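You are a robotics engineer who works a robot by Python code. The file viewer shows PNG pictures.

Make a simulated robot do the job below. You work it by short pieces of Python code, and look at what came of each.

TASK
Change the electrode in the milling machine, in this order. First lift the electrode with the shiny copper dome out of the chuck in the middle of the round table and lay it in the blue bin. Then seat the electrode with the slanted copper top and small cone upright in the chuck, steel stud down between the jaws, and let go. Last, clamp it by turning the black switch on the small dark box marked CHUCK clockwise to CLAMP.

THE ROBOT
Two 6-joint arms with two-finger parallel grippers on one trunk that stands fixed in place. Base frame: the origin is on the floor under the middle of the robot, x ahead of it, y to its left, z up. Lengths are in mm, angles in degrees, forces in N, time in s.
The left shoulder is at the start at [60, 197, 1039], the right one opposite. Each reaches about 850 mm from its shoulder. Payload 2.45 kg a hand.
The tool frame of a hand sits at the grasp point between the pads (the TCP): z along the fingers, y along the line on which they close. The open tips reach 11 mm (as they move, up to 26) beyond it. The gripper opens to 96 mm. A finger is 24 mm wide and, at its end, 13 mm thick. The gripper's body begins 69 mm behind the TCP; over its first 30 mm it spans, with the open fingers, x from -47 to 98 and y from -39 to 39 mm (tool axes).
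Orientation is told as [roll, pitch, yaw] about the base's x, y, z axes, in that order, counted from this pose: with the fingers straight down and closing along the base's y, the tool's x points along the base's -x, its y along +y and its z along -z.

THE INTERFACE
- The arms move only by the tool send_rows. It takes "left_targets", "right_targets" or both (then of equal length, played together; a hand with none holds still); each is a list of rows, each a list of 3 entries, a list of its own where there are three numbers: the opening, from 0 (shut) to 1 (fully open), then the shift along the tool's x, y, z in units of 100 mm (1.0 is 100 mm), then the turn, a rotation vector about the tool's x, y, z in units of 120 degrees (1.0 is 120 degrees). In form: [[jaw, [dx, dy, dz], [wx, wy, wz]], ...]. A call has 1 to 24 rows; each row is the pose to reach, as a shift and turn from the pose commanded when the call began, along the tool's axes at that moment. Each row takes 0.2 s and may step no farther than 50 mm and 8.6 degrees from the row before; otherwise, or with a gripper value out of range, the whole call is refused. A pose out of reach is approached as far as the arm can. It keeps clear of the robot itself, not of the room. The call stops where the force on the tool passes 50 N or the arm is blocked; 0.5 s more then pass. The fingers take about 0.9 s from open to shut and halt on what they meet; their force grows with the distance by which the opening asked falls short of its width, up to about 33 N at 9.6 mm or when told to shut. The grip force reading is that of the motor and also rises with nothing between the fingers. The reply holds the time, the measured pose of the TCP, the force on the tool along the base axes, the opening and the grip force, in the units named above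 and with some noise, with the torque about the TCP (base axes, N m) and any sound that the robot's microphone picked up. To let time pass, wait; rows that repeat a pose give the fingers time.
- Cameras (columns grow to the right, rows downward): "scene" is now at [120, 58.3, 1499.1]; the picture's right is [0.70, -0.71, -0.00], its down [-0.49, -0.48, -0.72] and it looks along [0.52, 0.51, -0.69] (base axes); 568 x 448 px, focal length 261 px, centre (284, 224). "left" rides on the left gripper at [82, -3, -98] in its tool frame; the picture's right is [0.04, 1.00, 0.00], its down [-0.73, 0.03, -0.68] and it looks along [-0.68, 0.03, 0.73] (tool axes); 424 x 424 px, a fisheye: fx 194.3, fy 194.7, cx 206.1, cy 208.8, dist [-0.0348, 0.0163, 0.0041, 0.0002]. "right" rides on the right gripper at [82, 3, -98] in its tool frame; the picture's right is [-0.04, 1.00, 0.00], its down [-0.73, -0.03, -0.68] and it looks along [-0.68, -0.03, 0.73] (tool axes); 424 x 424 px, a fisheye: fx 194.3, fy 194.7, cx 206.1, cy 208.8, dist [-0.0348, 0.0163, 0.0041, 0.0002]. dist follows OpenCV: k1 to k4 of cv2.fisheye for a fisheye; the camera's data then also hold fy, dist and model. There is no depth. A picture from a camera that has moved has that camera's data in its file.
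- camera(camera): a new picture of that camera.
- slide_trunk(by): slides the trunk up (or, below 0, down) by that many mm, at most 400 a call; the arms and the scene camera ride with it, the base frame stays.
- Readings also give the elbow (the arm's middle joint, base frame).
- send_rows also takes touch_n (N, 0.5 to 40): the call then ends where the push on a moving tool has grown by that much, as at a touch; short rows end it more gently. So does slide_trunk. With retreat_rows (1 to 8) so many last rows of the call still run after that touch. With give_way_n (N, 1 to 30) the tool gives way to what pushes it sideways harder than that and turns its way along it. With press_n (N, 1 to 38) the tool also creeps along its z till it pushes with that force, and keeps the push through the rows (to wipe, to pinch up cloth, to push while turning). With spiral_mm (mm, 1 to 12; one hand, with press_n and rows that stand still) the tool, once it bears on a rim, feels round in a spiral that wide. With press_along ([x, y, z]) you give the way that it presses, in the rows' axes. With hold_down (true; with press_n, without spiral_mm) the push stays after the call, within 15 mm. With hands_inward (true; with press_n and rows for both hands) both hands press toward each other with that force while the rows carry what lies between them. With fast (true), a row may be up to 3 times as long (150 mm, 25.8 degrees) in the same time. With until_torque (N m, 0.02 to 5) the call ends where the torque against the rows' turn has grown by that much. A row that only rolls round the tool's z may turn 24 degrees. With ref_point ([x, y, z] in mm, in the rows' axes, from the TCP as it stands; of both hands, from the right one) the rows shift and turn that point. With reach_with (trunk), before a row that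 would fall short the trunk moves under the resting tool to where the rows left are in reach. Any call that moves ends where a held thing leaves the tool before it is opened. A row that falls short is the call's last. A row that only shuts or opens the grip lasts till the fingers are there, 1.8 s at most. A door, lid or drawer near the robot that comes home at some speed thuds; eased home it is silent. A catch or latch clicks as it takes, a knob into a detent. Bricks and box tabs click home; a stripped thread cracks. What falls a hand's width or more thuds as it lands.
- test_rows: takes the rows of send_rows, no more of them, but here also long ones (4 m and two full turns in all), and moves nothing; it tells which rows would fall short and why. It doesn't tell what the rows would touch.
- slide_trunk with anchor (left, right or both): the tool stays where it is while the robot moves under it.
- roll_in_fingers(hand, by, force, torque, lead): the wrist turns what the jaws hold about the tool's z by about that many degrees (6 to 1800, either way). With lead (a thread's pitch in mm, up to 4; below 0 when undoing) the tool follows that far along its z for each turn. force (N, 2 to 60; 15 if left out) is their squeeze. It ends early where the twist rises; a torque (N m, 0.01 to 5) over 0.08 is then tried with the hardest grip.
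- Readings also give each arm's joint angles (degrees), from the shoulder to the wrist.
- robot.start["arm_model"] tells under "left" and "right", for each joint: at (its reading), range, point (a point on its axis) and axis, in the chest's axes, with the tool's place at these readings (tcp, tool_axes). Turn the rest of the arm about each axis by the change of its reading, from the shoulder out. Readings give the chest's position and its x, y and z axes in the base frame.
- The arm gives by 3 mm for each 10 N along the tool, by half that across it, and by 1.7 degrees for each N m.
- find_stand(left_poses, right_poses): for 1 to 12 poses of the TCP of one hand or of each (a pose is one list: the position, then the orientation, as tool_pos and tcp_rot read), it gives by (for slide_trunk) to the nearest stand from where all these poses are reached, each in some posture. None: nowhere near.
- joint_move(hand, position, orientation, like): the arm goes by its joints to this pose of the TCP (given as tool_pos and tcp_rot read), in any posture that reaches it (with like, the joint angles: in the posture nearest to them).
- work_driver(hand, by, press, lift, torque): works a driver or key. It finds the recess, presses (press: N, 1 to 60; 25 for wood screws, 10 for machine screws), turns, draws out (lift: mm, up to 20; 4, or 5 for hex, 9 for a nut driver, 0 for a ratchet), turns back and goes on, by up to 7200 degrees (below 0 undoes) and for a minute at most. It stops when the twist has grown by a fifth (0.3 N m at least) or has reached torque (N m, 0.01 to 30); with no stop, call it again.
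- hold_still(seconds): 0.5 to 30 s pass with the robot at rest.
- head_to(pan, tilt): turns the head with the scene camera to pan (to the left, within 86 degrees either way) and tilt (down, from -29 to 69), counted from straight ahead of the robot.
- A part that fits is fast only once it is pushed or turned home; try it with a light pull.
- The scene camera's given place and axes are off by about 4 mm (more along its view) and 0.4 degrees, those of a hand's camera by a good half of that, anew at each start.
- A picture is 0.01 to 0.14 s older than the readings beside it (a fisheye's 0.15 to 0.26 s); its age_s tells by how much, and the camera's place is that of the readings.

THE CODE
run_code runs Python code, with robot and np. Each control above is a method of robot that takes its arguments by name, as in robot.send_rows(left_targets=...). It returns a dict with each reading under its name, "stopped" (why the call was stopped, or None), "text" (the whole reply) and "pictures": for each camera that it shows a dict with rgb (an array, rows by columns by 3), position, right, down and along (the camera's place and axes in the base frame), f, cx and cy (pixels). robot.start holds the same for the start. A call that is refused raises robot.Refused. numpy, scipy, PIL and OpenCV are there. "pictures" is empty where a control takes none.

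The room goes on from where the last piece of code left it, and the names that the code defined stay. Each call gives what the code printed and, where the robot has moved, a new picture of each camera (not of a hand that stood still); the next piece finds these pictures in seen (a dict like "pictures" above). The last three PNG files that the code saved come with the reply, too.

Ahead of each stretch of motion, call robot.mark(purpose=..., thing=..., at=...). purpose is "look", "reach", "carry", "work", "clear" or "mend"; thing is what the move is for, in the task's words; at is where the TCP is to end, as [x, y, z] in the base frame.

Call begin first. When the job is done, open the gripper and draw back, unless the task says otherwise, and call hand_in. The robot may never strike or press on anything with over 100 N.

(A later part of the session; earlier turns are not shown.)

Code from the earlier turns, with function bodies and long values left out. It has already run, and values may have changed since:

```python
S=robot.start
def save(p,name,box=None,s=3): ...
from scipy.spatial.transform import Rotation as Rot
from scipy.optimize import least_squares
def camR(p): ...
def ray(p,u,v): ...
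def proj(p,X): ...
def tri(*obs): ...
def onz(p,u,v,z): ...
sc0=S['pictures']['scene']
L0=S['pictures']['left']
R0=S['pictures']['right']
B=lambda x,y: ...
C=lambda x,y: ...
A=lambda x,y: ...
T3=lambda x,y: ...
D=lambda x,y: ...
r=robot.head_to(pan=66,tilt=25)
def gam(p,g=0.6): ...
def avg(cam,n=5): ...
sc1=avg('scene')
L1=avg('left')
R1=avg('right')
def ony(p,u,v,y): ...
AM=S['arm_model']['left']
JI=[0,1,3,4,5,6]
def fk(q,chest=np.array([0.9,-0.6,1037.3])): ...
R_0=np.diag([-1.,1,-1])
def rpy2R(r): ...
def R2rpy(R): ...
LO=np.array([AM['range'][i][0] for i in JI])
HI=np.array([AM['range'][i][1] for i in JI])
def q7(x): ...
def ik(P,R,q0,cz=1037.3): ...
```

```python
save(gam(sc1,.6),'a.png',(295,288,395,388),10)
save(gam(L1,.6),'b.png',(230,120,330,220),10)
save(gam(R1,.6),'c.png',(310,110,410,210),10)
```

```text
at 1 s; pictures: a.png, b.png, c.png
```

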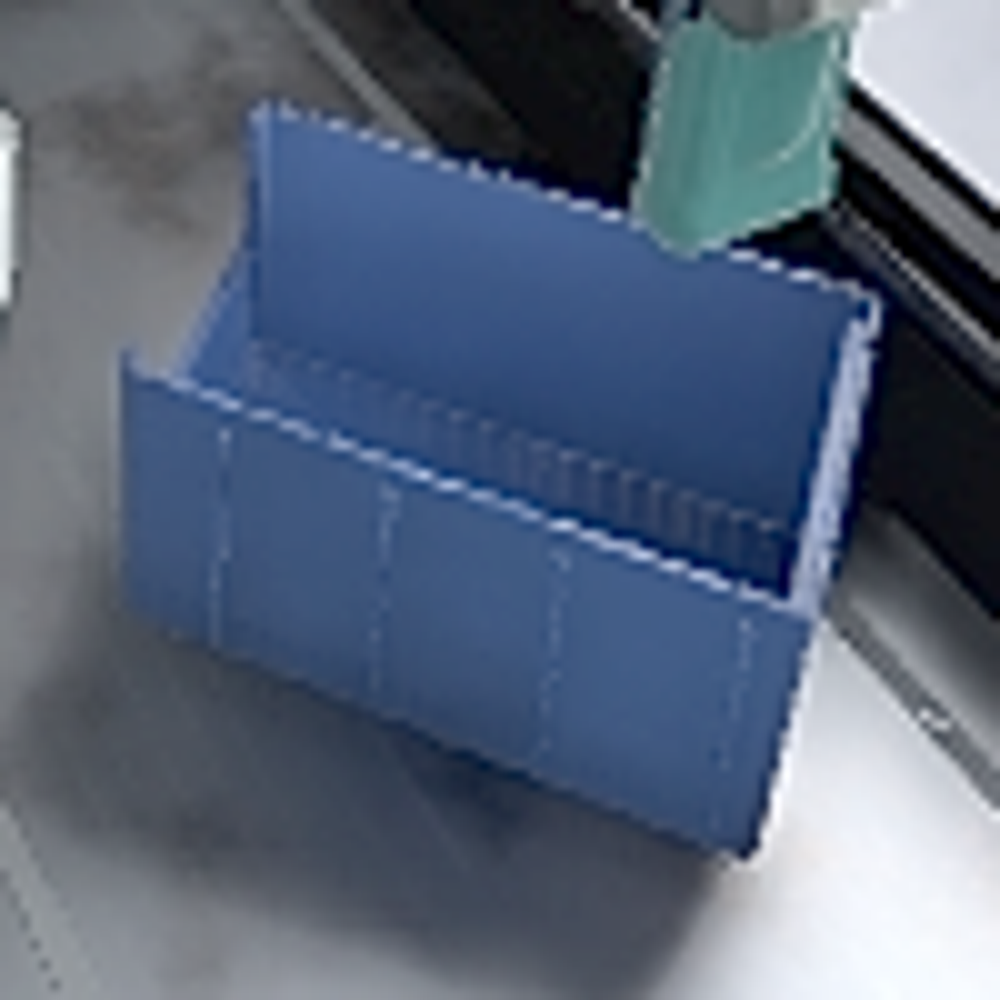

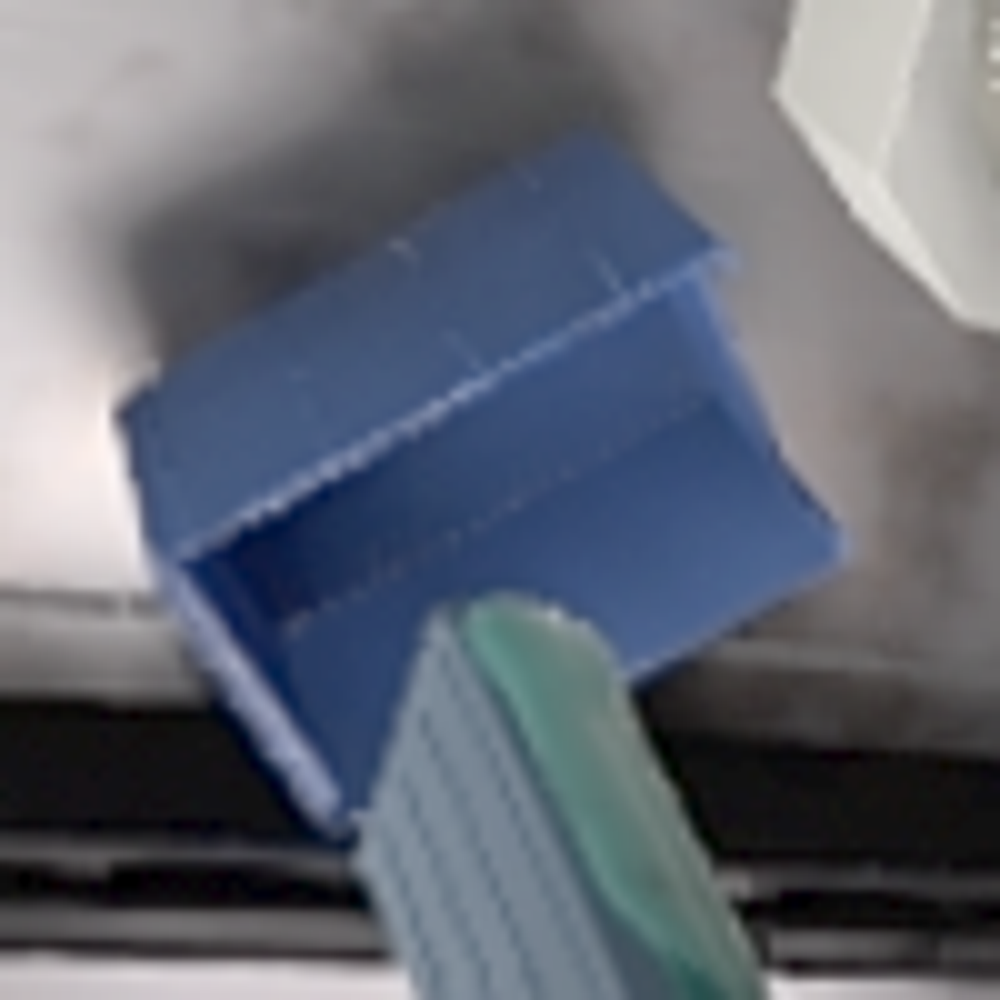

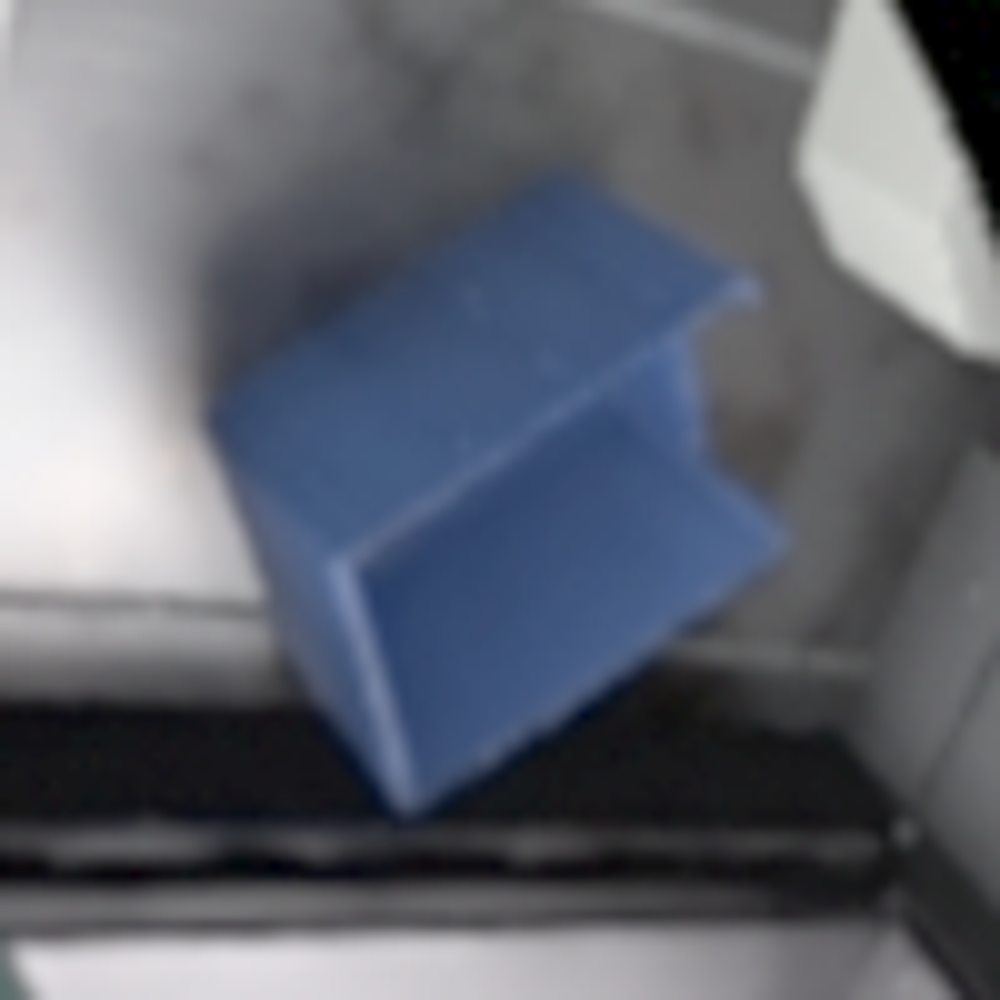

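```python
save(gam(sc1,.6),'a.png',(270,170,410,320),7)
save(gam(sc0,.6),'b.png',(130,50,290,210),6.5)
save(gam(sc0,.6),'c.png',(210,185,310,285),10)
```

```text
at 1 s; pictures: a.png, b.png, c.png
```

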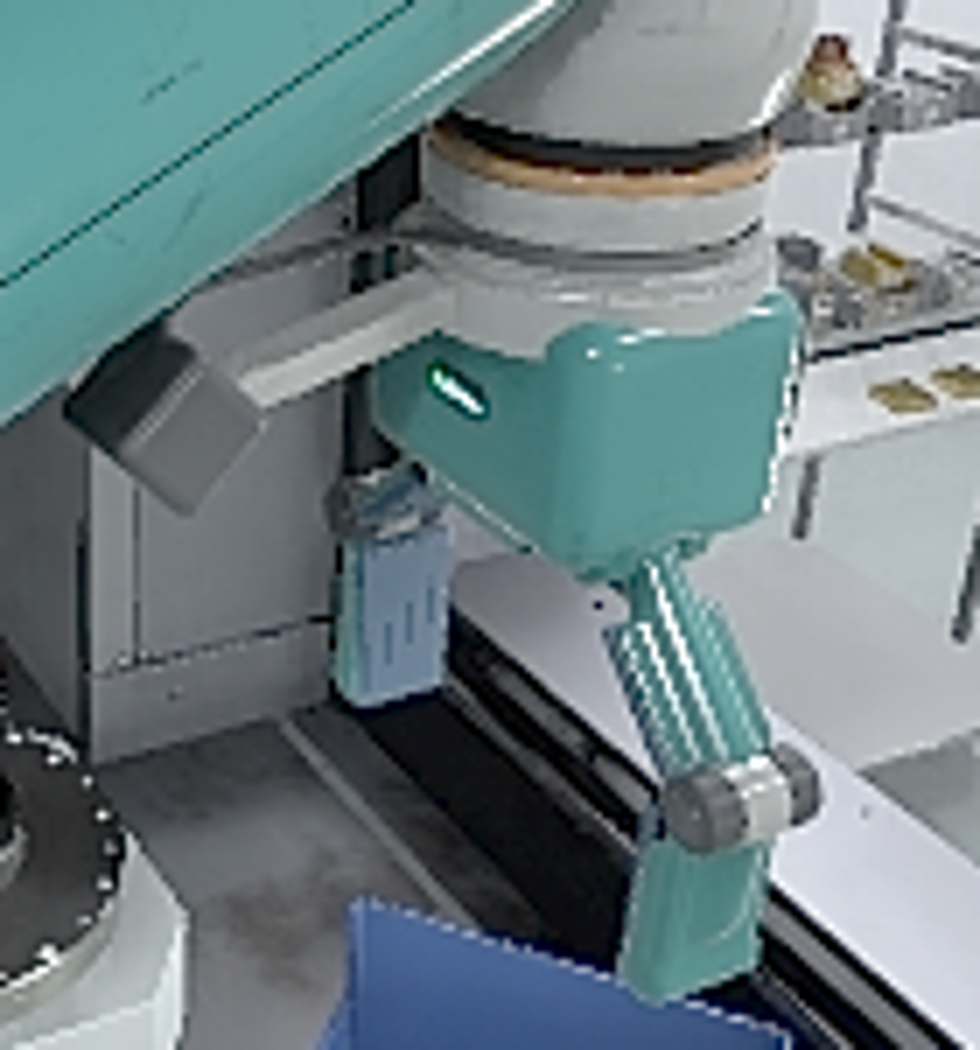

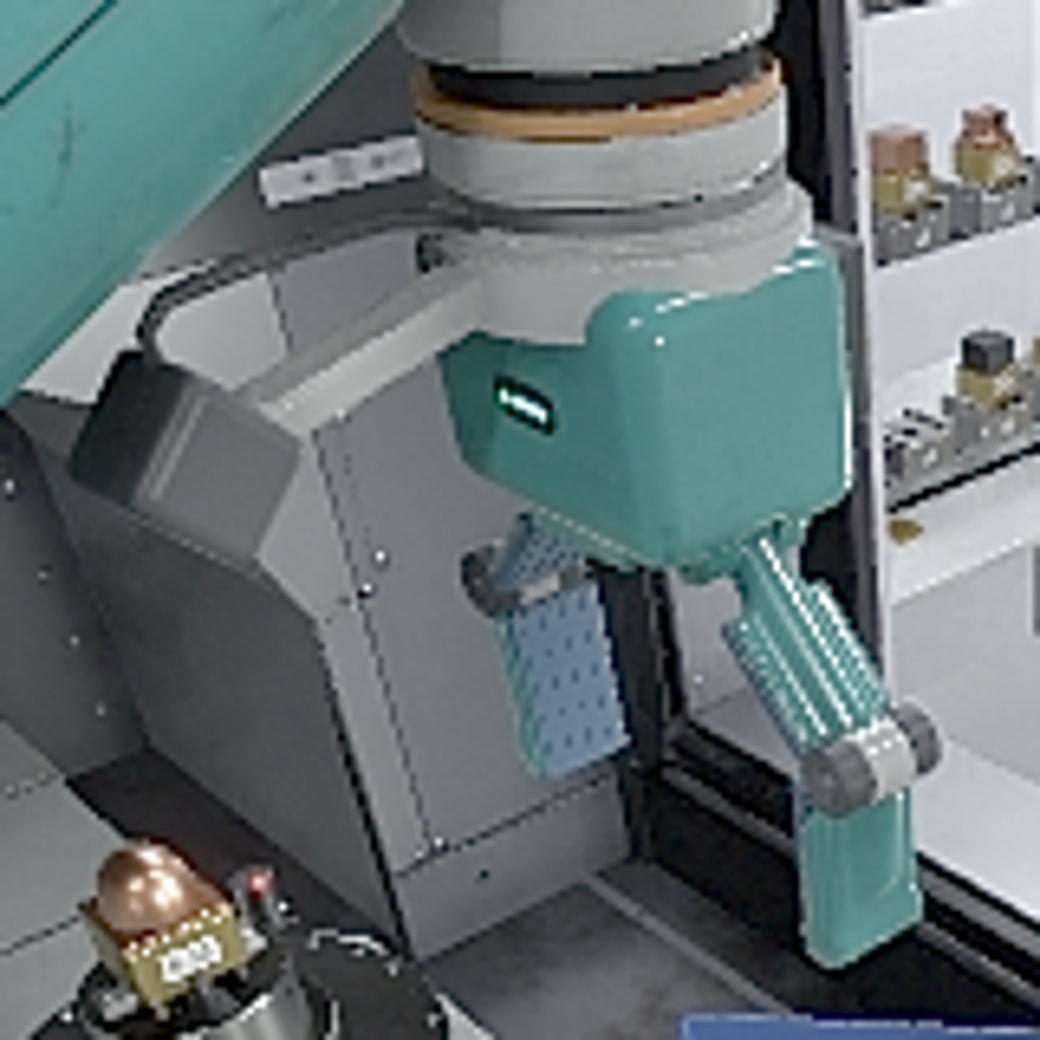

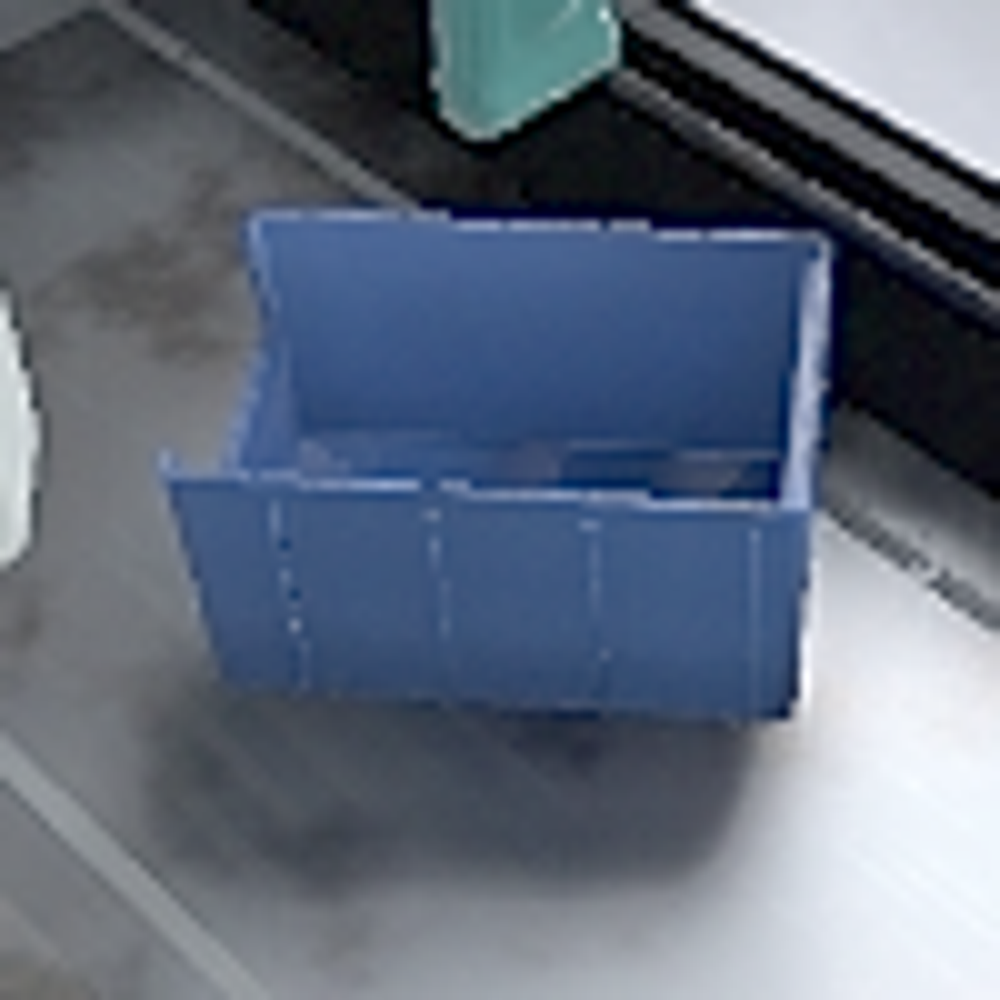

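```python
def Z(x0,y0,s): return lambda x,y:(x0+x/s-.5,y0+y/s-.5)
for p,n in((sc0,'scene'),(sc1,'scene'),(L0,'left'),(L1,'left'),(R0,'right'),(R1,'right')): p['cam']=n
CAL={'scene':np.zeros(6),'left':np.zeros(6),'right':np.zeros(6)}
def cor(p,cal=None):
    c=(cal or CAL)[p['cam']]; M=camR(p); M2=M@Rot.from_rotvec(np.radians(c[3:])).as_matrix()
    q=dict(p); q['position']=np.array(p['position'])+M@c[:3]; q['right'],q['down'],q['along']=M2.T; return q
SIG={'scene':np.array([3,3,5,.4,.4,.4]),'left':np.array([1.5,1.5,2.5,.25,.25,.25]),'right':np.array([1.5,1.5,2.5,.25,.25,.25])}
a1=Z(295,288,10);l1=Z(230,120,10);r1=Z(310,110,10);a0=Z(210,185,10)
# bin corners: (long sign (+ = low front), wide sign (+ far), top)
binobs=[((-1,-1,1),sc1,a1(815,620)),((-1,1,1),sc1,a1(882,295)),((1,1,1),sc1,a1(255,100)),((1,-1,1),sc1,a1(120,368)),((-1,-1,0),sc1,a1(752,862)),((1,-1,0),sc1,a1(122,610)),
((-1,-1,1),sc0,a0(812,515)),((-1,1,1),sc0,a0(832,235)),((1,1,1),sc0,a0(250,210)),((1,-1,1),sc0,a0(160,475)),((-1,-1,0),sc0,a0(795,722)),((1,-1,0),sc0,a0(220,682)),
((-1,-1,1),L1,l1(155,565)),((-1,1,1),L1,l1(335,840)),((1,1,1),L1,l1(850,550)),((1,-1,1),L1,l1(728,245)),((-1,-1,0),L1,l1(113,412)),((1,-1,0),L1,l1(592,125)),
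((-1,-1,1),R1,r1(335,560)),((-1,1,1),R1,r1(408,820)),((1,1,1),R1,r1(790,540)),((1,-1,1),R1,r1(755,272)),((-1,-1,0),R1,r1(205,415)),((1,-1,0),R1,r1(572,168))]
e1=Z(215,250,11);f1=Z(320,78,11);g1=Z(488,300,12)
pts={'red':[(sc0,B(558,286)),(L1,f1(603,880)),(sc1,e1(577,166))],
'label':[(sc0,B(475,380)),(L1,f1(582,632)),(sc1,e1(463,280))],
'cone':[(sc0,B(502,617)),(L1,f1(312,320)),(sc1,e1(418,598))],
'b1':[(sc0,B(604,660)),(L1,f1(184,364)),(sc1,e1(514,683))],
'b2':[(sc0,B(670,627)),(L1,f1(152,466)),(sc1,e1(603,660))],
'br1':[(sc0,B(330,625)),(L1,f1(485,172)),(sc1,e1(212,552))],
'br2':[(sc0,B(450,530)),(L1,f1(478,412)),(sc1,e1(372,455))],
'cr':[(sc0,B(415,868)),(L0,C(275,120)),(sc1,e1(203,912))],
'cr2':[(sc1,e1(858,858)),(L1,l1(775,92)),(R1,r1(797,172))],
'bx1':[(sc0,D(362,400)),(L0,T3(517,788)),(sc1,g1(495,408))],
'bx2':[(sc0,D(260,698)),(L0,T3(524,706)),(sc1,g1(272,822))],
}
def binpt(b,s):
    u=np.array([np.cos(np.radians(b[3])),np.sin(np.radians(b[3])),0]); w=np.array([u[1],-u[0],0])
    return np.array(b[:3])+u*s[0]*b[4]/2+w*s[1]*b[5]/2+np.array([0,0,s[2]*b[6]])
names=list(pts)
x0=np.r_[np.zeros(18),[558,620,730,131,220,140,110],np.concatenate([tri(*[(p,*uv) for p,uv in pts[n]])[0] for n in names])]
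def res(x):
    cal={'scene':x[:6],'left':x[6:12],'right':x[12:18]}; out=[cal[k]/SIG[k] for k in cal]
    for s,p,uv in binobs: out.append((proj(cor(p,cal),binpt(x[18:25],s))[0]-uv)/.5)
    for i,n in enumerate(names):
        for p,uv in pts[n]: out.append((proj(cor(p,cal),x[25+3*i:28+3*i])[0]-uv)/.5)
    return np.concatenate(out)
s=least_squares(res,x0,loss='soft_l1'); x=s.x
print(x[:18].reshape(3,6),x[18:25],np.sqrt(np.mean(s.fun**2)))
for i,n in enumerate(names): print(n,x[25+3*i:28+3*i])
CAL={'scene':x[:6],'left':x[6:12],'right':x[12:18]}; BIN=x[18:25]
h1=Z(270,170,7); P0=np.array([313,352.9,1278.8])
for n,uv,y in[('cam low',(190,515),-3-15),('cam in',(268,420),-18),('cam out',(120,462),-18),('cam top',(198,360),-18),('knuckle',(700,815),-58),('knuckle2',(805,780),-58),('body lo',(585,580),-39),('body lo2',(770,512),-39),('body hi',(575,330),-39),('body hi2',(800,310),-39),('tip',(650,1000),-60),('tip2',(760,965),-60)]:
    print(n,R_0.T@(ony(cor(sc1),*h1(*uv),P0[1]+y)-P0))
```

```text
[[-1.31  1.18  6.47 -0.13 -0.45  0.08]
 [-0.4   0.09  0.16 -0.04  0.05 -0.04]
 [-0.3   0.26  0.83 -0.09 -0.26 -0.02]] [565.2  630.51 714.14 129.99 229.09 148.23 115.46] 0.83403569950103
red [378.31 898.97 948.17]
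label [ 299.57  779.99 1003.15]
cone [256.84 700.69 961.11]
b1 [281.83 694.89 924.74]
b2 [310.29 697.36 920.44]
br1 [207.69 731.69 970.17]
br2 [263.54 761.29 961.73]
cr [186.53 682.21 891.98]
cr2 [383.52 675.49 830.19]
bx1 [ 771.29  261.07 1049.57]
bx2 [762.99 258.38 941.44]
cam low [ 90.89 -18.   -91.78]
cam in [  76.36  -18.   -106.97]
cam out [ 104.01  -18.   -104.84]
cam top [  89.93  -18.   -120.75]
knuckle [  4.66 -58.   -29.1 ]
knuckle2 [-20.25 -58.   -29.28]
body lo [ 21.98 -39.   -73.35]
body lo2 [-19.52 -39.   -77.79]
body hi [  30.64  -39.   -123.85]
body hi2 [ -18.37  -39.   -118.91]
tip [ 11.54 -60.    11.35]
tip2 [-15.58 -60.    12.85]
at 1 s; pictures: none, as the robot has not moved
```

```python
from scipy.spatial.transform import Slerp, RotationSpline
from scipy.interpolate import CubicSpline, PchipInterpolator
def RL(az,lean,low=True):
    a,l=np.radians([az,lean]); z=np.array([np.sin(l)*np.cos(a),np.sin(l)*np.sin(a),-np.cos(l)])
    x=np.array([np.cos(l)*np.cos(a),np.cos(l)*np.sin(a),np.sin(l)])*(-1 if low else 1)
    return np.c_[x,np.cross(z,x),z]
CMD={'P':np.array([312.8,352.9,1278.9]),'R':rpy2R([0,0,0]),'j':1.0}
LAST=r
def plan(wps,vs=38,va=7.5,start=None,ease=True):
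    st=start or CMD
    Ps=np.array([st['P']]+[w[0] for w in wps],float); Rs=Rot.from_matrix([st['R']]+[w[1] for w in wps]); Js=[st['j']]+[w[2] for w in wps]
    d=[max(np.linalg.norm(Ps[i+1]-Ps[i])/vs,np.degrees((Rs[i+1]*Rs[i].inv()).magnitude())/va,1e-3) for i in range(len(wps))]
    t=np.r_[0,np.cumsum(d)]
    fp=PchipInterpolator(t,Ps); fr=Slerp(t,Rs) if len(wps)==1 else RotationSpline(t,Rs)
    tt=np.linspace(0,t[-1],600); P=fp(tt); Rr=fr(tt)
    ds=np.maximum(np.linalg.norm(np.diff(P,axis=0),axis=1)/vs,np.degrees((Rr[1:]*Rr[:-1].inv()).magnitude())/va)+1e-9
    s=np.r_[0,np.cumsum(ds)]
    n=int(np.ceil(s[-1]+(1 if ease else 0))); n=max(n,1)
    w=np.ones(n)
    if ease and n>2: w[0]=w[-1]=.5
    u=np.interp(np.cumsum(w)/w.sum()*s[-1],s,tt); u=np.clip(u,0,t[-1])
    return [(fp(k),fr(k).as_matrix(),float(np.interp(k,t,Js))) for k in u]
def torows(poses,st=None):
    st=st or CMD
    return [[float(j),(st['R'].T@(P-st['P'])/100).tolist(),(np.degrees(Rot.from_matrix(st['R'].T@R).as_rotvec())/120).tolist()] for P,R,j in poses]
def chk(poses,q=None,cz=None,every=2):
    q=np.array(LAST['left_joint angles'] if q is None else q); cz=cz or LAST['chest position'][2]
    for i,(P,R,j) in enumerate(poses):
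        q,e=ik(P,R,q,cz)
        if every and (i%every==0 or e>1 or i==len(poses)-1): print(i,P.round(),q[JI].round(),round(e,1),'elb',fk(q,np.array([.9,-.6,cz]))[2][3].round())
    return q
def show(r):
    print({k:r[k] for k in ('stopped','t','left_tool_pos','left_tcp_rot','left_wrist_force','left_wrist_torque','left_gripper_width','left_finger_force','left_joint angles','left_elbow','chest position')})
    for l in r['text'].split('\n'):
        if not l.startswith(('t:','left_','right_','trunk travel','chest','head pan')): print('  >',l)
def go(poses,**kw):
    global LAST
    for i in range(0,len(poses),24):
        ch=poses[i:i+24]
        r=robot.send_rows(left_targets=torows(ch),**kw); LAST=r
        if r['stopped']:
            CMD.update(P=np.array(r['left_tool_pos']),R=rpy2R(r['left_tcp_rot'])); break
        CMD.update(P=np.array(ch[-1][0]),R=ch[-1][1],j=ch[-1][2])
    show(r); print('err',np.array(r['left_tool_pos'])-CMD['P'],np.degrees(Rot.from_matrix(rpy2R(r['left_tcp_rot'])@CMD['R'].T).as_rotvec()))
    return r
def shot(cam,n=4):
    p=avg(cam,n); p['cam']=cam; p['P']=np.array(LAST['left_tool_pos']); p['R']=rpy2R(LAST['left_tcp_rot']); return p
print(onz(cor(sc1),*e1(378,255),1020),onz(cor(sc1),*e1(540,215),1020),onz(cor(L1),*f1(675,565),1020),onz(cor(L1),*f1(592,760),1020))
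p1=plan([([300,675,1130],RL(90,28),1)])
q=chk(p1)
p2=plan([([299,745,1050],RL(90,55),1),([299,805,1008],RL(90,60),1)],start=dict(P=p1[-1][0],R=p1[-1][1],j=1))
chk(p2,q)
print(robot.test_rows(left_targets=torows(p1+p2))['text'])
```

```text
[ 273.46  779.55 1020.  ] [ 324.12  779.23 1020.  ] [ 273.24  783.47 1020.  ] [ 325.69  781.13 1020.  ]
0 [ 312.  365. 1273.] [ -0.  -6.  72. -23. 112.  -5.] 0.0 elb [  63.  312. 1355.]
2 [ 310.  415. 1250.] [ 10.  -8.  77. -24. 102.  -0.] 0.0 elb [  48.  310. 1356.]
4 [ 308.  464. 1227.] [ 19.  -9.  80. -26.  93.   6.] 0.0 elb [  44.  306. 1357.]
6 [ 306.  514. 1204.] [ 28.  -8.  83. -27.  83.  13.] 0.0 elb [  49.  306. 1357.]
8 [ 304.  564. 1182.] [ 35.  -6.  83. -28.  75.  23.] 0.0 elb [  62.  313. 1355.]
10 [ 302.  613. 1159.] [ 41.  -1.  82. -31.  68.  34.] 0.0 elb [  81.  328. 1348.]
12 [ 300.  663. 1136.] [ 46.   4.  79. -34.  63.  47.] 0.0 elb [ 102.  350. 1335.]
13 [ 300.  675. 1130.] [ 47.   6.  77. -35.  63.  50.] 0.0 elb [ 108.  357. 1331.]
0 [ 300.  681. 1120.] [ 47.   5.  82. -40.  57.  54.] 0.0 elb [ 105.  355. 1333.]
2 [ 299.  711. 1083.] [ 48.   6.  95. -66.  42.  79.] 0.0 elb [ 108.  359. 1330.]
4 [ 299.  760. 1037.] [ 53.  14.  98. -98.  37. 110.] 0.0 elb [ 131.  392. 1304.]
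6 [ 299.  805. 1008.] [  57.   22.   91. -107.   34.  117.] 0.0 elb [ 147.  423. 1272.]
every row is in reach
at 1 s; pictures: scene
```

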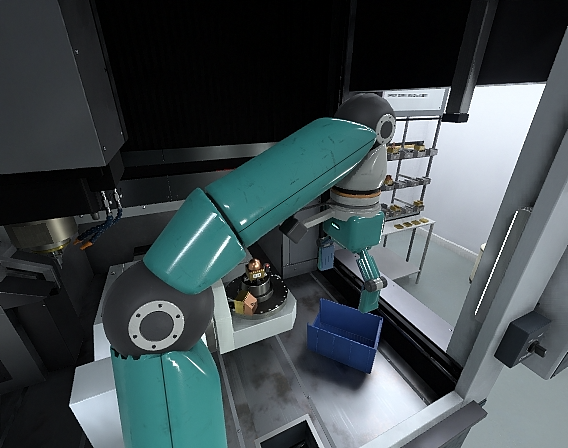

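```python
robot.mark(purpose="reach",thing="electrode with the shiny copper dome",at=[299,805,1008])
r=go(p1)
L2=shot('left'); sc2=shot('scene')
print(proj(L2,[[299,805,1008]]))
save(gam(L2,.7),'a.png',None,2.5)
save(gam(L2,.7),'b.png',(120,90,290,260),6.5)
```

```text
{'stopped': None, 't': 4.5, 'left_tool_pos': [299.5, 676.7, 1128.7], 'left_tcp_rot': [-0.2, -27.9, 90.2], 'left_wrist_force': [-0.4, -0.6, 1.0], 'left_wrist_torque': [-0.03, 0.03, 0.0], 'left_gripper_width': 96.0, 'left_finger_force': 0.1, 'left_joint angles': [46.9, 5.9, 0.0, 77.1, -34.7, 62.7, 49.8], 'left_elbow': [108.1, 357.2, 1330.4], 'chest position': [0.8, -0.6, 1037.3]}
  > left joints allow a turn about the tool's z of: [220.0, -120.0]
err [-0.5  1.7 -1.3] [-0.1  -0.18  0.11]
[[203.87 156.6 ]]
at 4 s; pictures: scene, left, a.png, b.png
```

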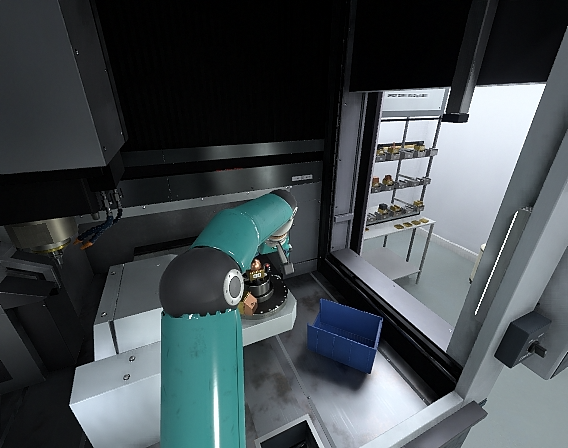

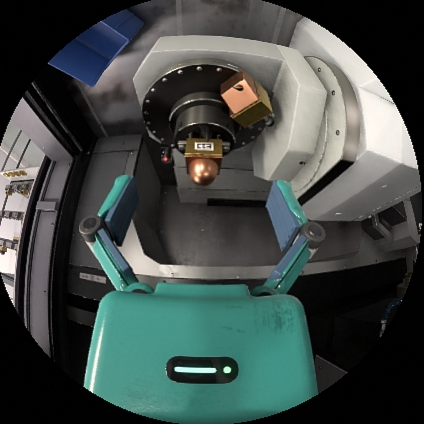

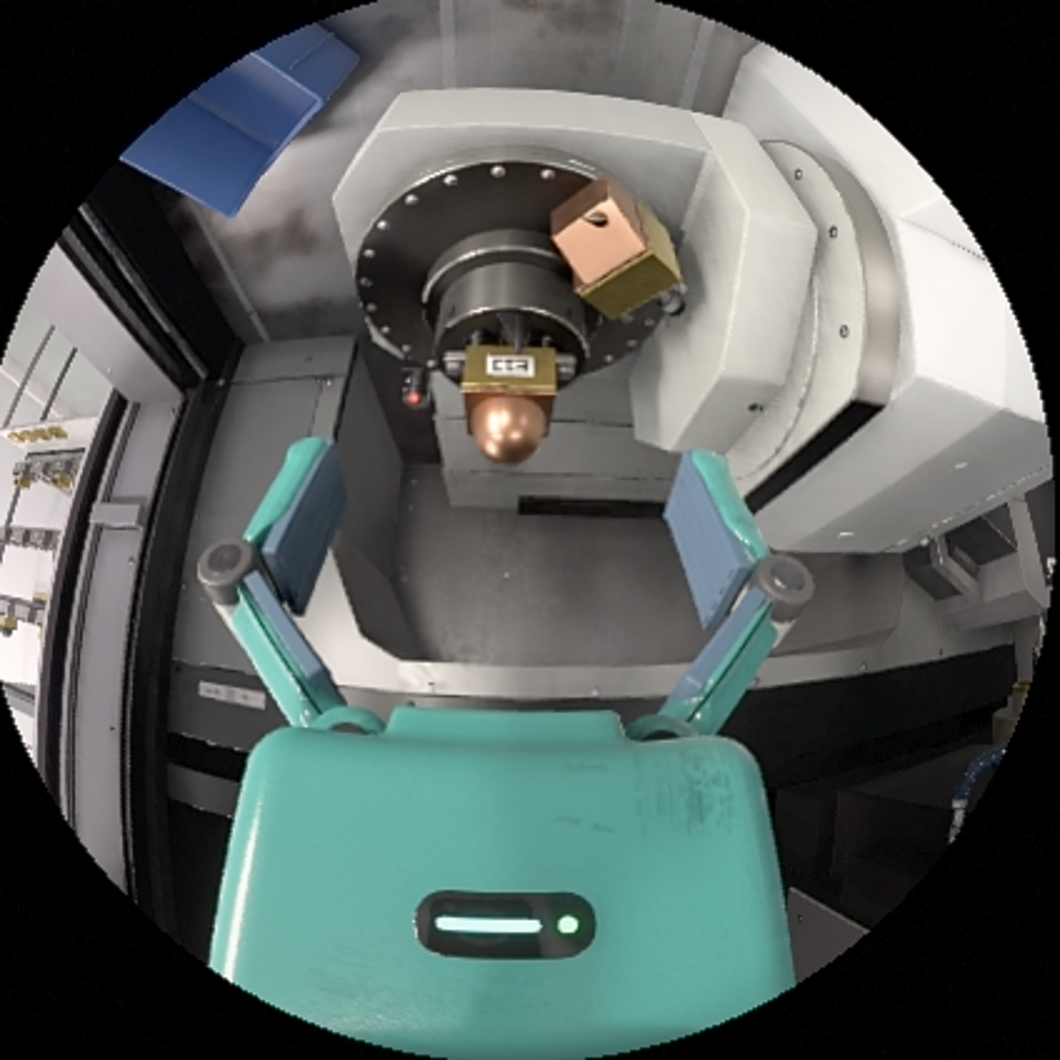

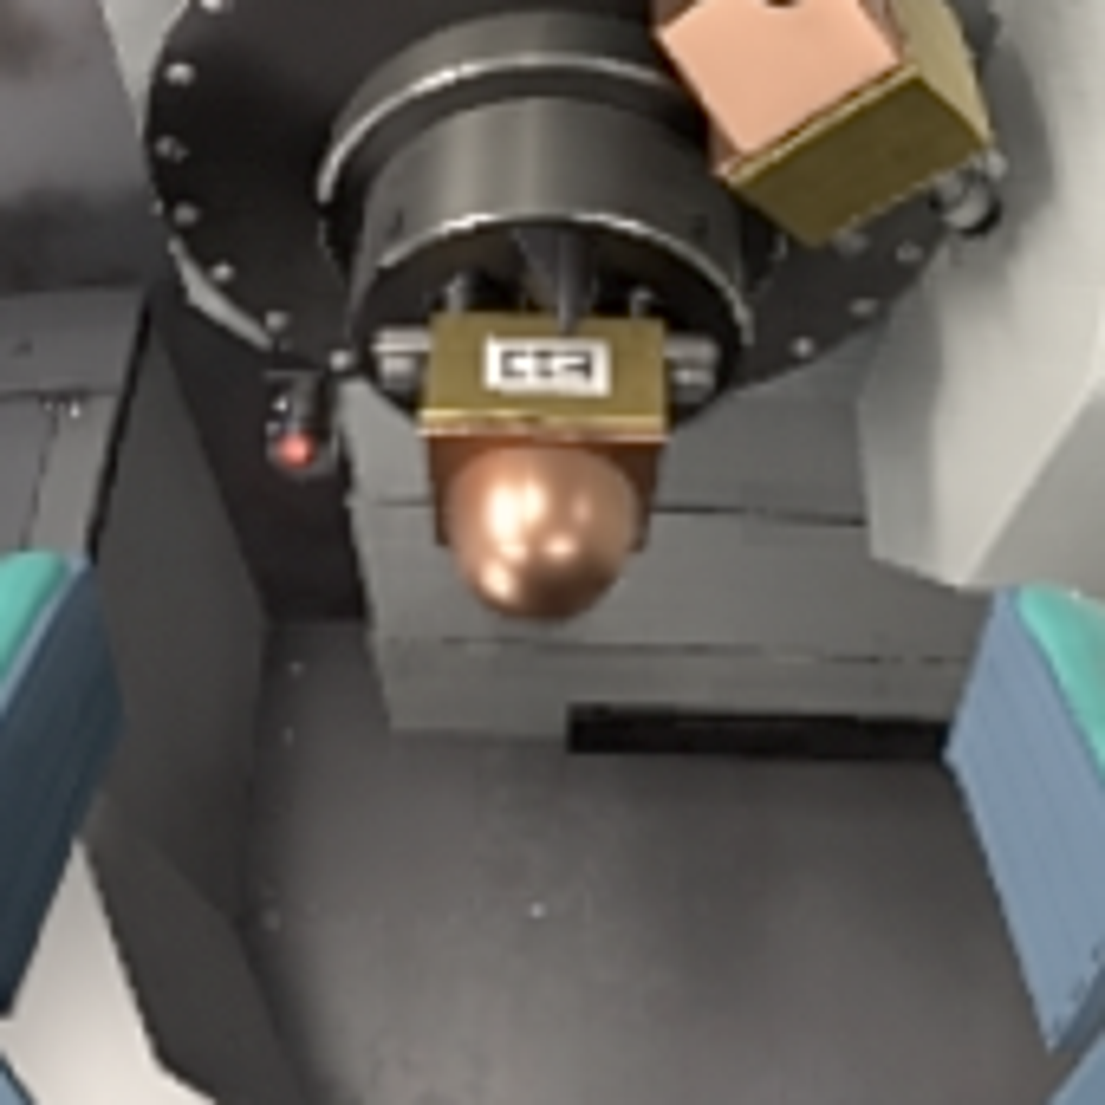

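```python
save(gam(L2,.7),'a.png',(205,58,285,138),13)
save(gam(L2,.7),'b.png',(158,108,238,188),13)
save(gam(L2,.6),'c.png',(42,0,172,130),8)
```

```text
at 4 s; pictures: a.png, b.png, c.png
```

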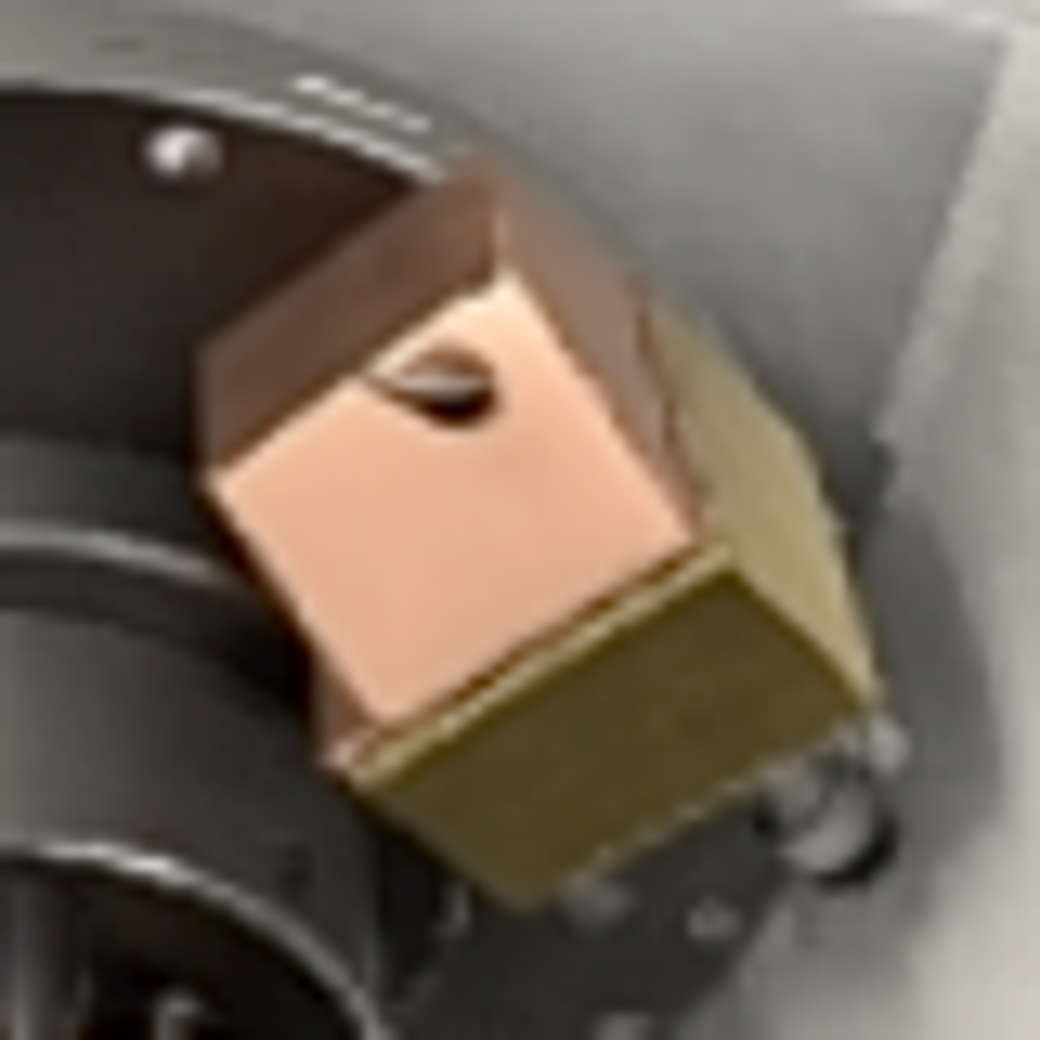

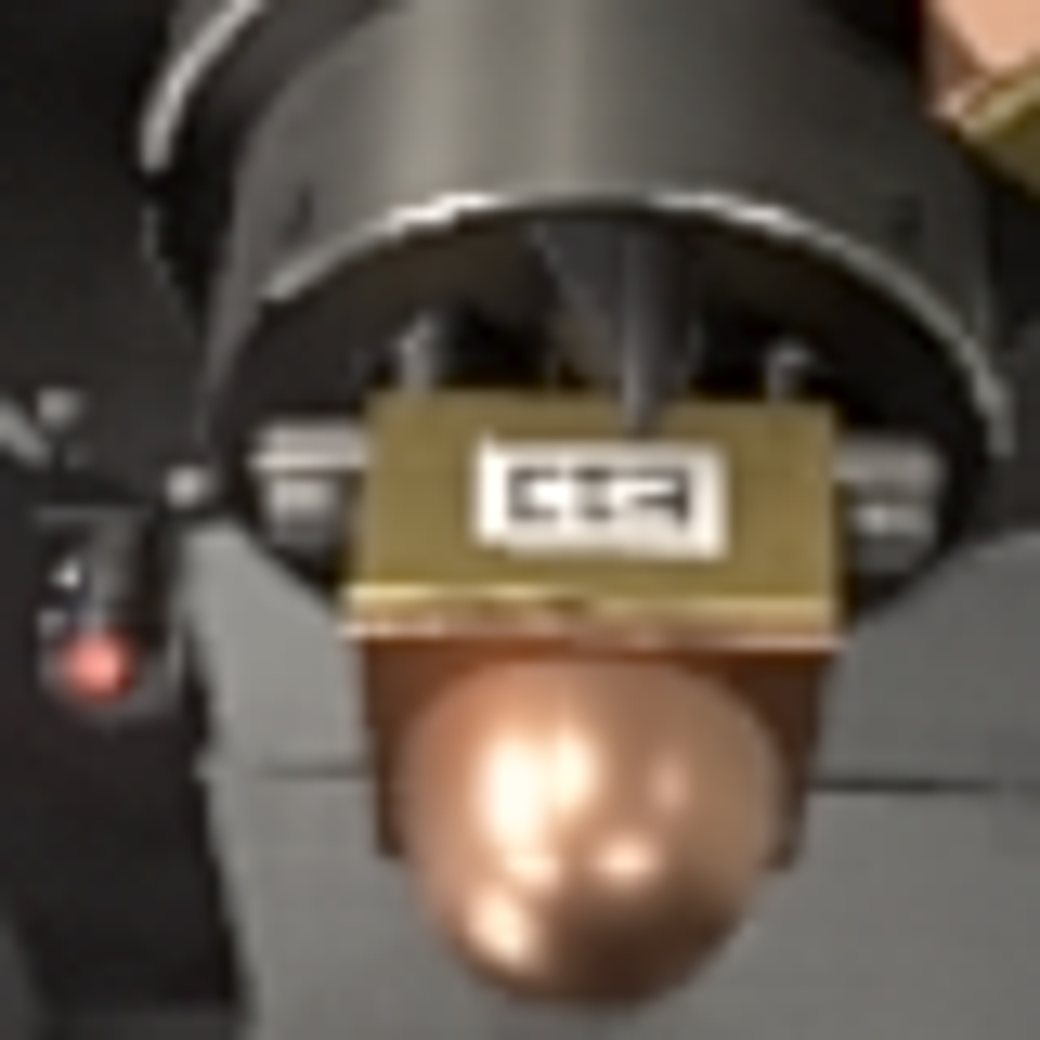

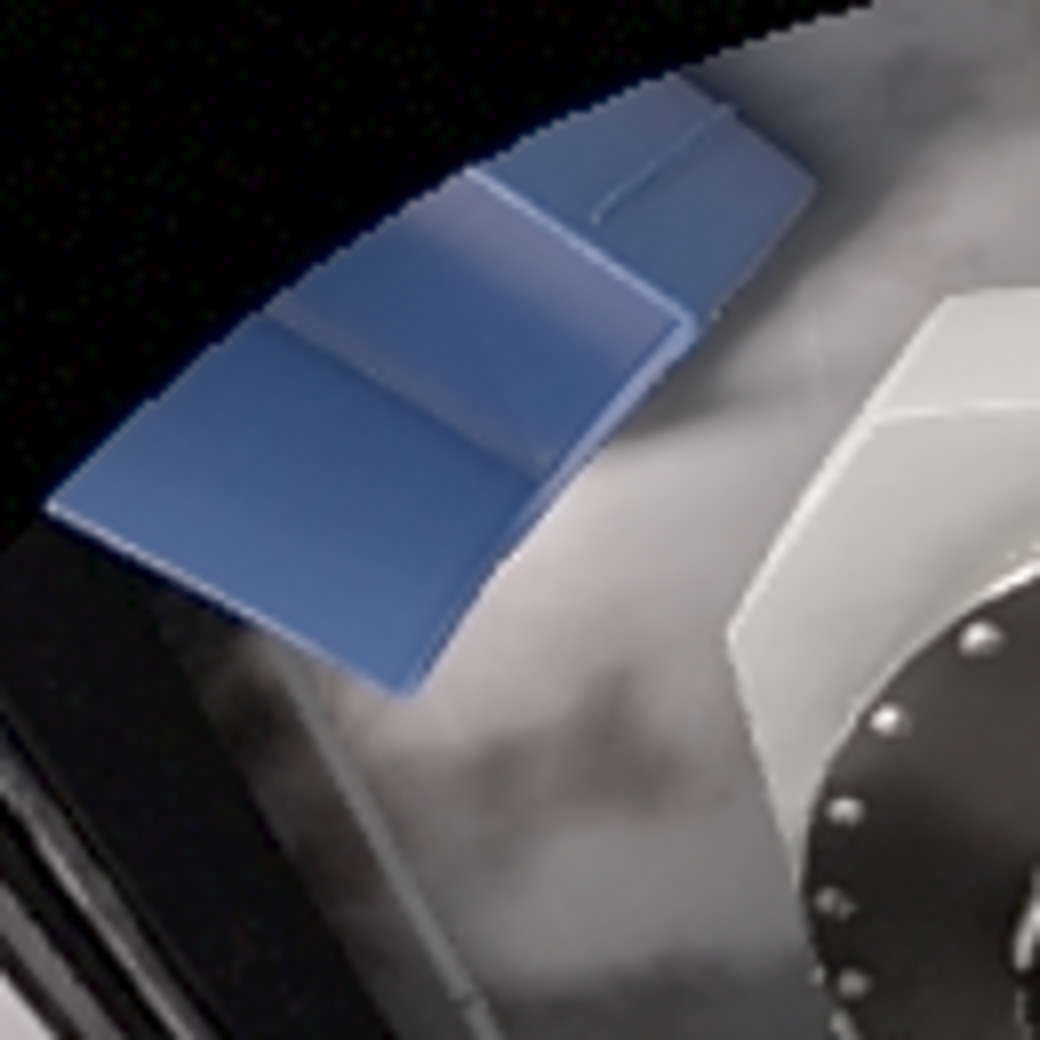

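```python
n2=Z(205,58,13);d2=Z(158,108,13);b2=Z(42,0,8)
binobs+=[((1,-1,1),L2,b2(700,320)),((1,1,1),L2,b2(402,702)),((1,-1,0),L2,b2(820,185))]
pts['red'].append((L2,d2(97,665)));pts['label'].append((L2,d2(600,497)));pts['b1'].append((L2,n2(180,152)));pts['b2'].append((L2,A(499,171)))
pts['cr'].append((L2,n2(1008,35)));pts['cr2'].append((L2,b2(945,297)))
for k in('cone','br1','br2'): pts.pop(k)
pts['cu1']=[(L2,n2(510,272)),(L1,f1(268,275)),(sc1,e1(405,648)),(sc0,B(508,652))]
pts['cu2']=[(L2,n2(207,482)),(L1,f1(335,417)),(sc1,e1(465,548))]
pts['cu3']=[(L2,n2(485,145)),(L1,f1(205,243)),(sc1,e1(412,725))]
# model obs: (model, local signs, pic, uv, sigma)
mobs=[('dome',(1,-1,0),L2,d2(368,392),.5),('dome',(-1,-1,0),L2,d2(834,404),.5),('dome',(1,-1,1),L2,d2(347,595),.5),('dome',(-1,-1,1),L2,d2(842,612),.5),
('dome',(-1,-1,0),L1,f1(585,520),.7),('dome',(1,-1,0),L1,f1(515,700),.7),('dome',(-1,-1,0),sc1,e1(388,342),.7),('dome',(1,-1,0),sc1,e1(545,300),.7),
# new: local x=up face, z=axis toward top, y=z cross x
('new',(1,1,1),L2,n2(730,555),.5),('new',(1,-1,1),L2,n2(352,785),.5),('new',(1,1,0),L2,n2(882,708),.5),('new',(1,-1,0),L2,n2(522,912),.5),('new',(-1,1,0),L2,n2(800,430),.8),
('new',(1,1,0),L1,f1(485,170),.5),('new',(1,-1,0),L1,f1(552,345),.7),('new',(1,-1,1),L1,f1(485,408),.7),('new',(1,1,1),L1,f1(412,232),.5),('new',(-1,1,0),L1,f1(352,115),.7),
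('new',(1,1,0),sc1,e1(212,552),.6),('new',(-1,1,0),sc1,e1(225,690),.7),('new',(1,1,1),sc1,e1(303,568),.6)]
MOD={'dome':np.array([299,805,990,0,54,28.]),'new':np.array([226,750,945,-40,0,0,54,28.])}
def newR(m):
    a=np.radians(m[3]); e3=np.array([np.cos(a),np.sin(a),0]); e1=np.array([0,0,1.]); 
    return np.c_[e1,np.cross(e3,e1),e3]@Rot.from_rotvec(np.radians([0,m[4],m[5]])).as_matrix()
def mpt(n,m,s):
    if n=='dome': return m[:3]+Rot.from_euler('z',m[3],degrees=True).apply([s[0]*m[4]/2,s[1]*m[4]/2,s[2]*m[5]])
    if n=='new': return m[:3]+newR(m)@np.array([s[0]*m[6]/2,s[1]*m[6]/2,s[2]*m[7]])
PT={}
def BA(verbose=True):
    global CAL,BIN
    names=list(pts)
    x0=np.r_[CAL['scene'],CAL['left'],CAL['right'],BIN,MOD['dome'],MOD['new'],np.concatenate([tri(*[(cor(p),*uv) for p,uv in pts[n]])[0] for n in names])]
    lab=[]
    def res(x,L=None):
        cal={'scene':x[:6],'left':x[6:12],'right':x[12:18]}; out=[cal[k]/SIG[k] for k in cal]; cc={}
        def c(p):
            if id(p) not in cc: cc[id(p)]=cor(p,cal)
            return cc[id(p)]
        md={'dome':x[25:31],'new':x[31:39]}
        out.append(np.array([(md['dome'][4]-md['new'][6])/.3,(md['dome'][5]-md['new'][7])/.5,md['new'][4]/3,md['new'][5]/3]))
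        for s,p,uv in binobs:
            out.append((proj(c(p),binpt(x[18:25],s))[0]-uv)/.6)
            if L is not None: L.append((('bin',s,p['cam']),out[-1]))
        for n,s,p,uv,sg in mobs:
            out.append((proj(c(p),mpt(n,md[n],s))[0]-uv)/sg)
            if L is not None: L.append(((n,s,p['cam']),out[-1]))
        for i,n in enumerate(names):
            for p,uv in pts[n]:
                out.append((proj(c(p),x[39+3*i:42+3*i])[0]-uv)/.5)
                if L is not None: L.append(((n,p['cam']),out[-1]))
        return np.concatenate(out)
    s=least_squares(res,x0,loss='soft_l1',max_nfev=25); x=s.x; res(x,lab)
    CAL={'scene':x[:6],'left':x[6:12],'right':x[12:18]}; BIN=x[18:25]; MOD['dome']=x[25:31];MOD['new']=x[31:39]
    print(x[:18].reshape(3,6),'\nbin',BIN,MOD,np.sqrt(np.mean(s.fun**2)))
    for i,n in enumerate(names): PT[n]=x[39+3*i:42+3*i]; print(n,PT[n])
    print([(a,b) for a,b in lab if np.abs(b).max()>2.2])
BA()
```

```text
[[-1.78  0.74  6.63  0.01 -0.49  0.04]
 [-0.17 -0.27 -0.07 -0.21  0.29  0.05]
 [-0.29  0.46  0.8  -0.16 -0.25  0.07]] 
bin [571.45 639.34 707.52 129.9  231.65 150.72 115.83] {'dome': array([298.77, 802.15, 995.34,   0.45,  51.41,  28.39]), 'new': array([222.51, 750.19, 948.96, -39.15,   0.06,  -0.54,  51.39,  28.35])} 0.695116064605018
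red [380.03 906.43 946.46]
label [ 298.81  779.24 1007.36]
b1 [282.94 701.09 922.2 ]
b2 [310.2  700.75 921.26]
cr [186.95 681.5  895.76]
cr2 [382.96 680.73 827.1 ]
bx1 [ 772.82  263.5  1050.3 ]
bx2 [765.28 261.16 941.47]
cu1 [251.33 695.09 952.64]
cu2 [278.73 726.57 953.25]
cu3 [250.83 695.08 924.53]
[(('cr2', 'right'), array([ 0.66, -3.76]))]
at 4 s; pictures: none, as the robot has not moved
```

```python
import itertools
def boxpts(x,y,z,st=8):
    g=[np.linspace(a,b,max(2,int(abs(b-a)/st)+1)) for a,b in(x,y,z)]
    G=np.array(list(itertools.product(*g))); m=np.zeros(len(G),bool)
    for i,(a,b) in enumerate((x,y,z)): m|=np.isclose(G[:,i],a)|np.isclose(G[:,i],b)
    return G[m]
def tipz(w): return float(np.interp(w,[0,25,51,70,96],[26,25.5,22.5,19,11]))
def grip_pts(w,back=-47):
    t=tipz(w); o=[]
    for s in(1,-1):
        o.append(boxpts((-12,12),(s*w/2,s*(w/2+13)),(t-40,t),5))
        o.append(boxpts((-17,17),(s*(w/2+2),s*(w/2+18)),(t-48,t-32),6))
        for f in np.linspace(0,1,6):
            y=(w/2+10)*(1-f)+22*f; z=(t-40)*(1-f)-72*f
            o.append(boxpts((-12,12),(s*(y-8),s*(y+8)),(z,z+1)))
    o+= [boxpts((back,28),(-39,39),(-125,-69)),boxpts((76,106),(-22,22),(-122,-88)),boxpts((28,80),(-10,10),(-130,-105)),boxpts((-35,35),(-35,35),(-240,-125),15)]
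    return np.vstack(o)
EL=np.vstack([boxpts((-26,26),(-26,26),(0,32)),boxpts((-16,16),(-16,16),(32,68)),boxpts((-9,9),(-9,9),(-38,0))])
def sdbox(Q,lo,hi):
    d=np.maximum(np.array(lo)-Q,Q-np.array(hi)); return np.linalg.norm(np.maximum(d,0),axis=1)+np.minimum(d.max(1),0)
def binframe():
    u=np.array([np.cos(np.radians(BIN[3])),np.sin(np.radians(BIN[3])),0]); w=np.array([u[1],-u[0],0]); return np.c_[u,w,[0,0,1]]
def binclear(W):
    Q=(W-BIN[:3])@binframe(); l,w,h=BIN[4]/2,BIN[5]/2,BIN[6]
    return min(sdbox(Q,lo,hi).min() for lo,hi in[((-l,-w-20,0),(l,-w+4,h)),((-l,w-4,0),(l,w+20,h)),((-l-20,-w,0),(-l+8,w,h)),((l-4,-w,0),(l+20,w,65)),((l-4,-w,0),(l,-w+14,h)),((l-4,w-14,0),(l,w,h))])
G62=grip_pts(64)
from scipy.optimize import minimize
for tg in(60,68):
    Rg=RL(90,tg); Pg=np.array([298.8,795,1019.5]); ELt=(EL+MOD['dome'][:3]-Pg)@Rg
    for lean in (90-tg,90-tg-8):
      for az in(-10,10,25,40,55,70,85,100):
        R=RL(az,lean,False); z=BIN[2]+4-(ELt@R.T)[:,2].min(); W=np.vstack([G62,ELt])@R.T
        def f(xy):
            P=np.r_[xy,z]; wr=P-221.6*R[:,2]; d=np.hypot(wr[0]-60.5,wr[1]-196.6)
            return -binclear(W+P)+max(0,d-610)*2
        s=minimize(f,BIN[:2],method='Nelder-Mead',options=dict(xatol=.5,fatol=.2)); P=np.r_[s.x,z]; wr=P-221.6*R[:,2]
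        print(tg,lean,az,P.round(),round(-s.fun,1),round(np.hypot(wr[0]-60.5,wr[1]-196.6)),round(wr[2]))
```

```text
60 30 -10 [600. 608. 745.] -10.7 608 937
60 30 10 [571. 671. 745.] -7.8 607 937
60 30 25 [608. 640. 745.] -9.7 597 937
60 30 40 [613. 659. 745.] -7.4 610 937
60 30 55 [608. 639. 745.] -9.8 598 937
60 30 70 [571. 671. 745.] -7.8 601 937
60 30 85 [556. 640. 745.] -11.0 589 937
60 30 100 [-426.  -86.  745.] 1086.2 610 937
60 22 -10 [560. 608. 748.] -11.3 596 953
60 22 10 [610. 602. 748.] -7.5 610 953
60 22 25 [602. 622. 748.] -2.6 608 953
60 22 40 [577. 645. 748.] 0.4 601 953
60 22 55 [558. 675. 748.] -2.6 608 953
60 22 70 [575. 643. 748.] -8.4 610 953
60 22 85 [523. 676. 748.] -11.1 604 953
60 22 100 [518. 657. 748.] -11.3 605 953
68 22 -10 [575. 599. 745.] -11.2 601 950
68 22 10 [584. 631. 745.] -10.1 609 950
68 22 25 [609. 613. 745.] -2.7 608 950
68 22 40 [571. 655. 745.] -0.5 603 950
68 22 55 [556. 676. 745.] -2.8 608 950
68 22 70 [571. 640. 745.] -10.7 605 950
68 22 85 [-400. -112.  745.] 1071.2 610 950
68 22 100 [-422. -113.  745.] 1098.4 610 950
68 14 -10 [-354. -204.  748.] 1087.3 610 963
68 14 10 [565. 602. 748.] -11.2 601 963
68 14 25 [600. 576. 748.] -11.2 607 963
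68 14 40 [528. 640. 748.] -8.3 591 963
68 14 55 [579. 583. 748.] -11.5 596 963
68 14 70 [516. 654. 748.] -11.2 597 963
68 14 85 [514. 655. 748.] -11.3 605 963
68 14 100 [-417. -142.  748.] 1104.7 610 963
at 4 s; pictures: none, as the robot has not moved
```

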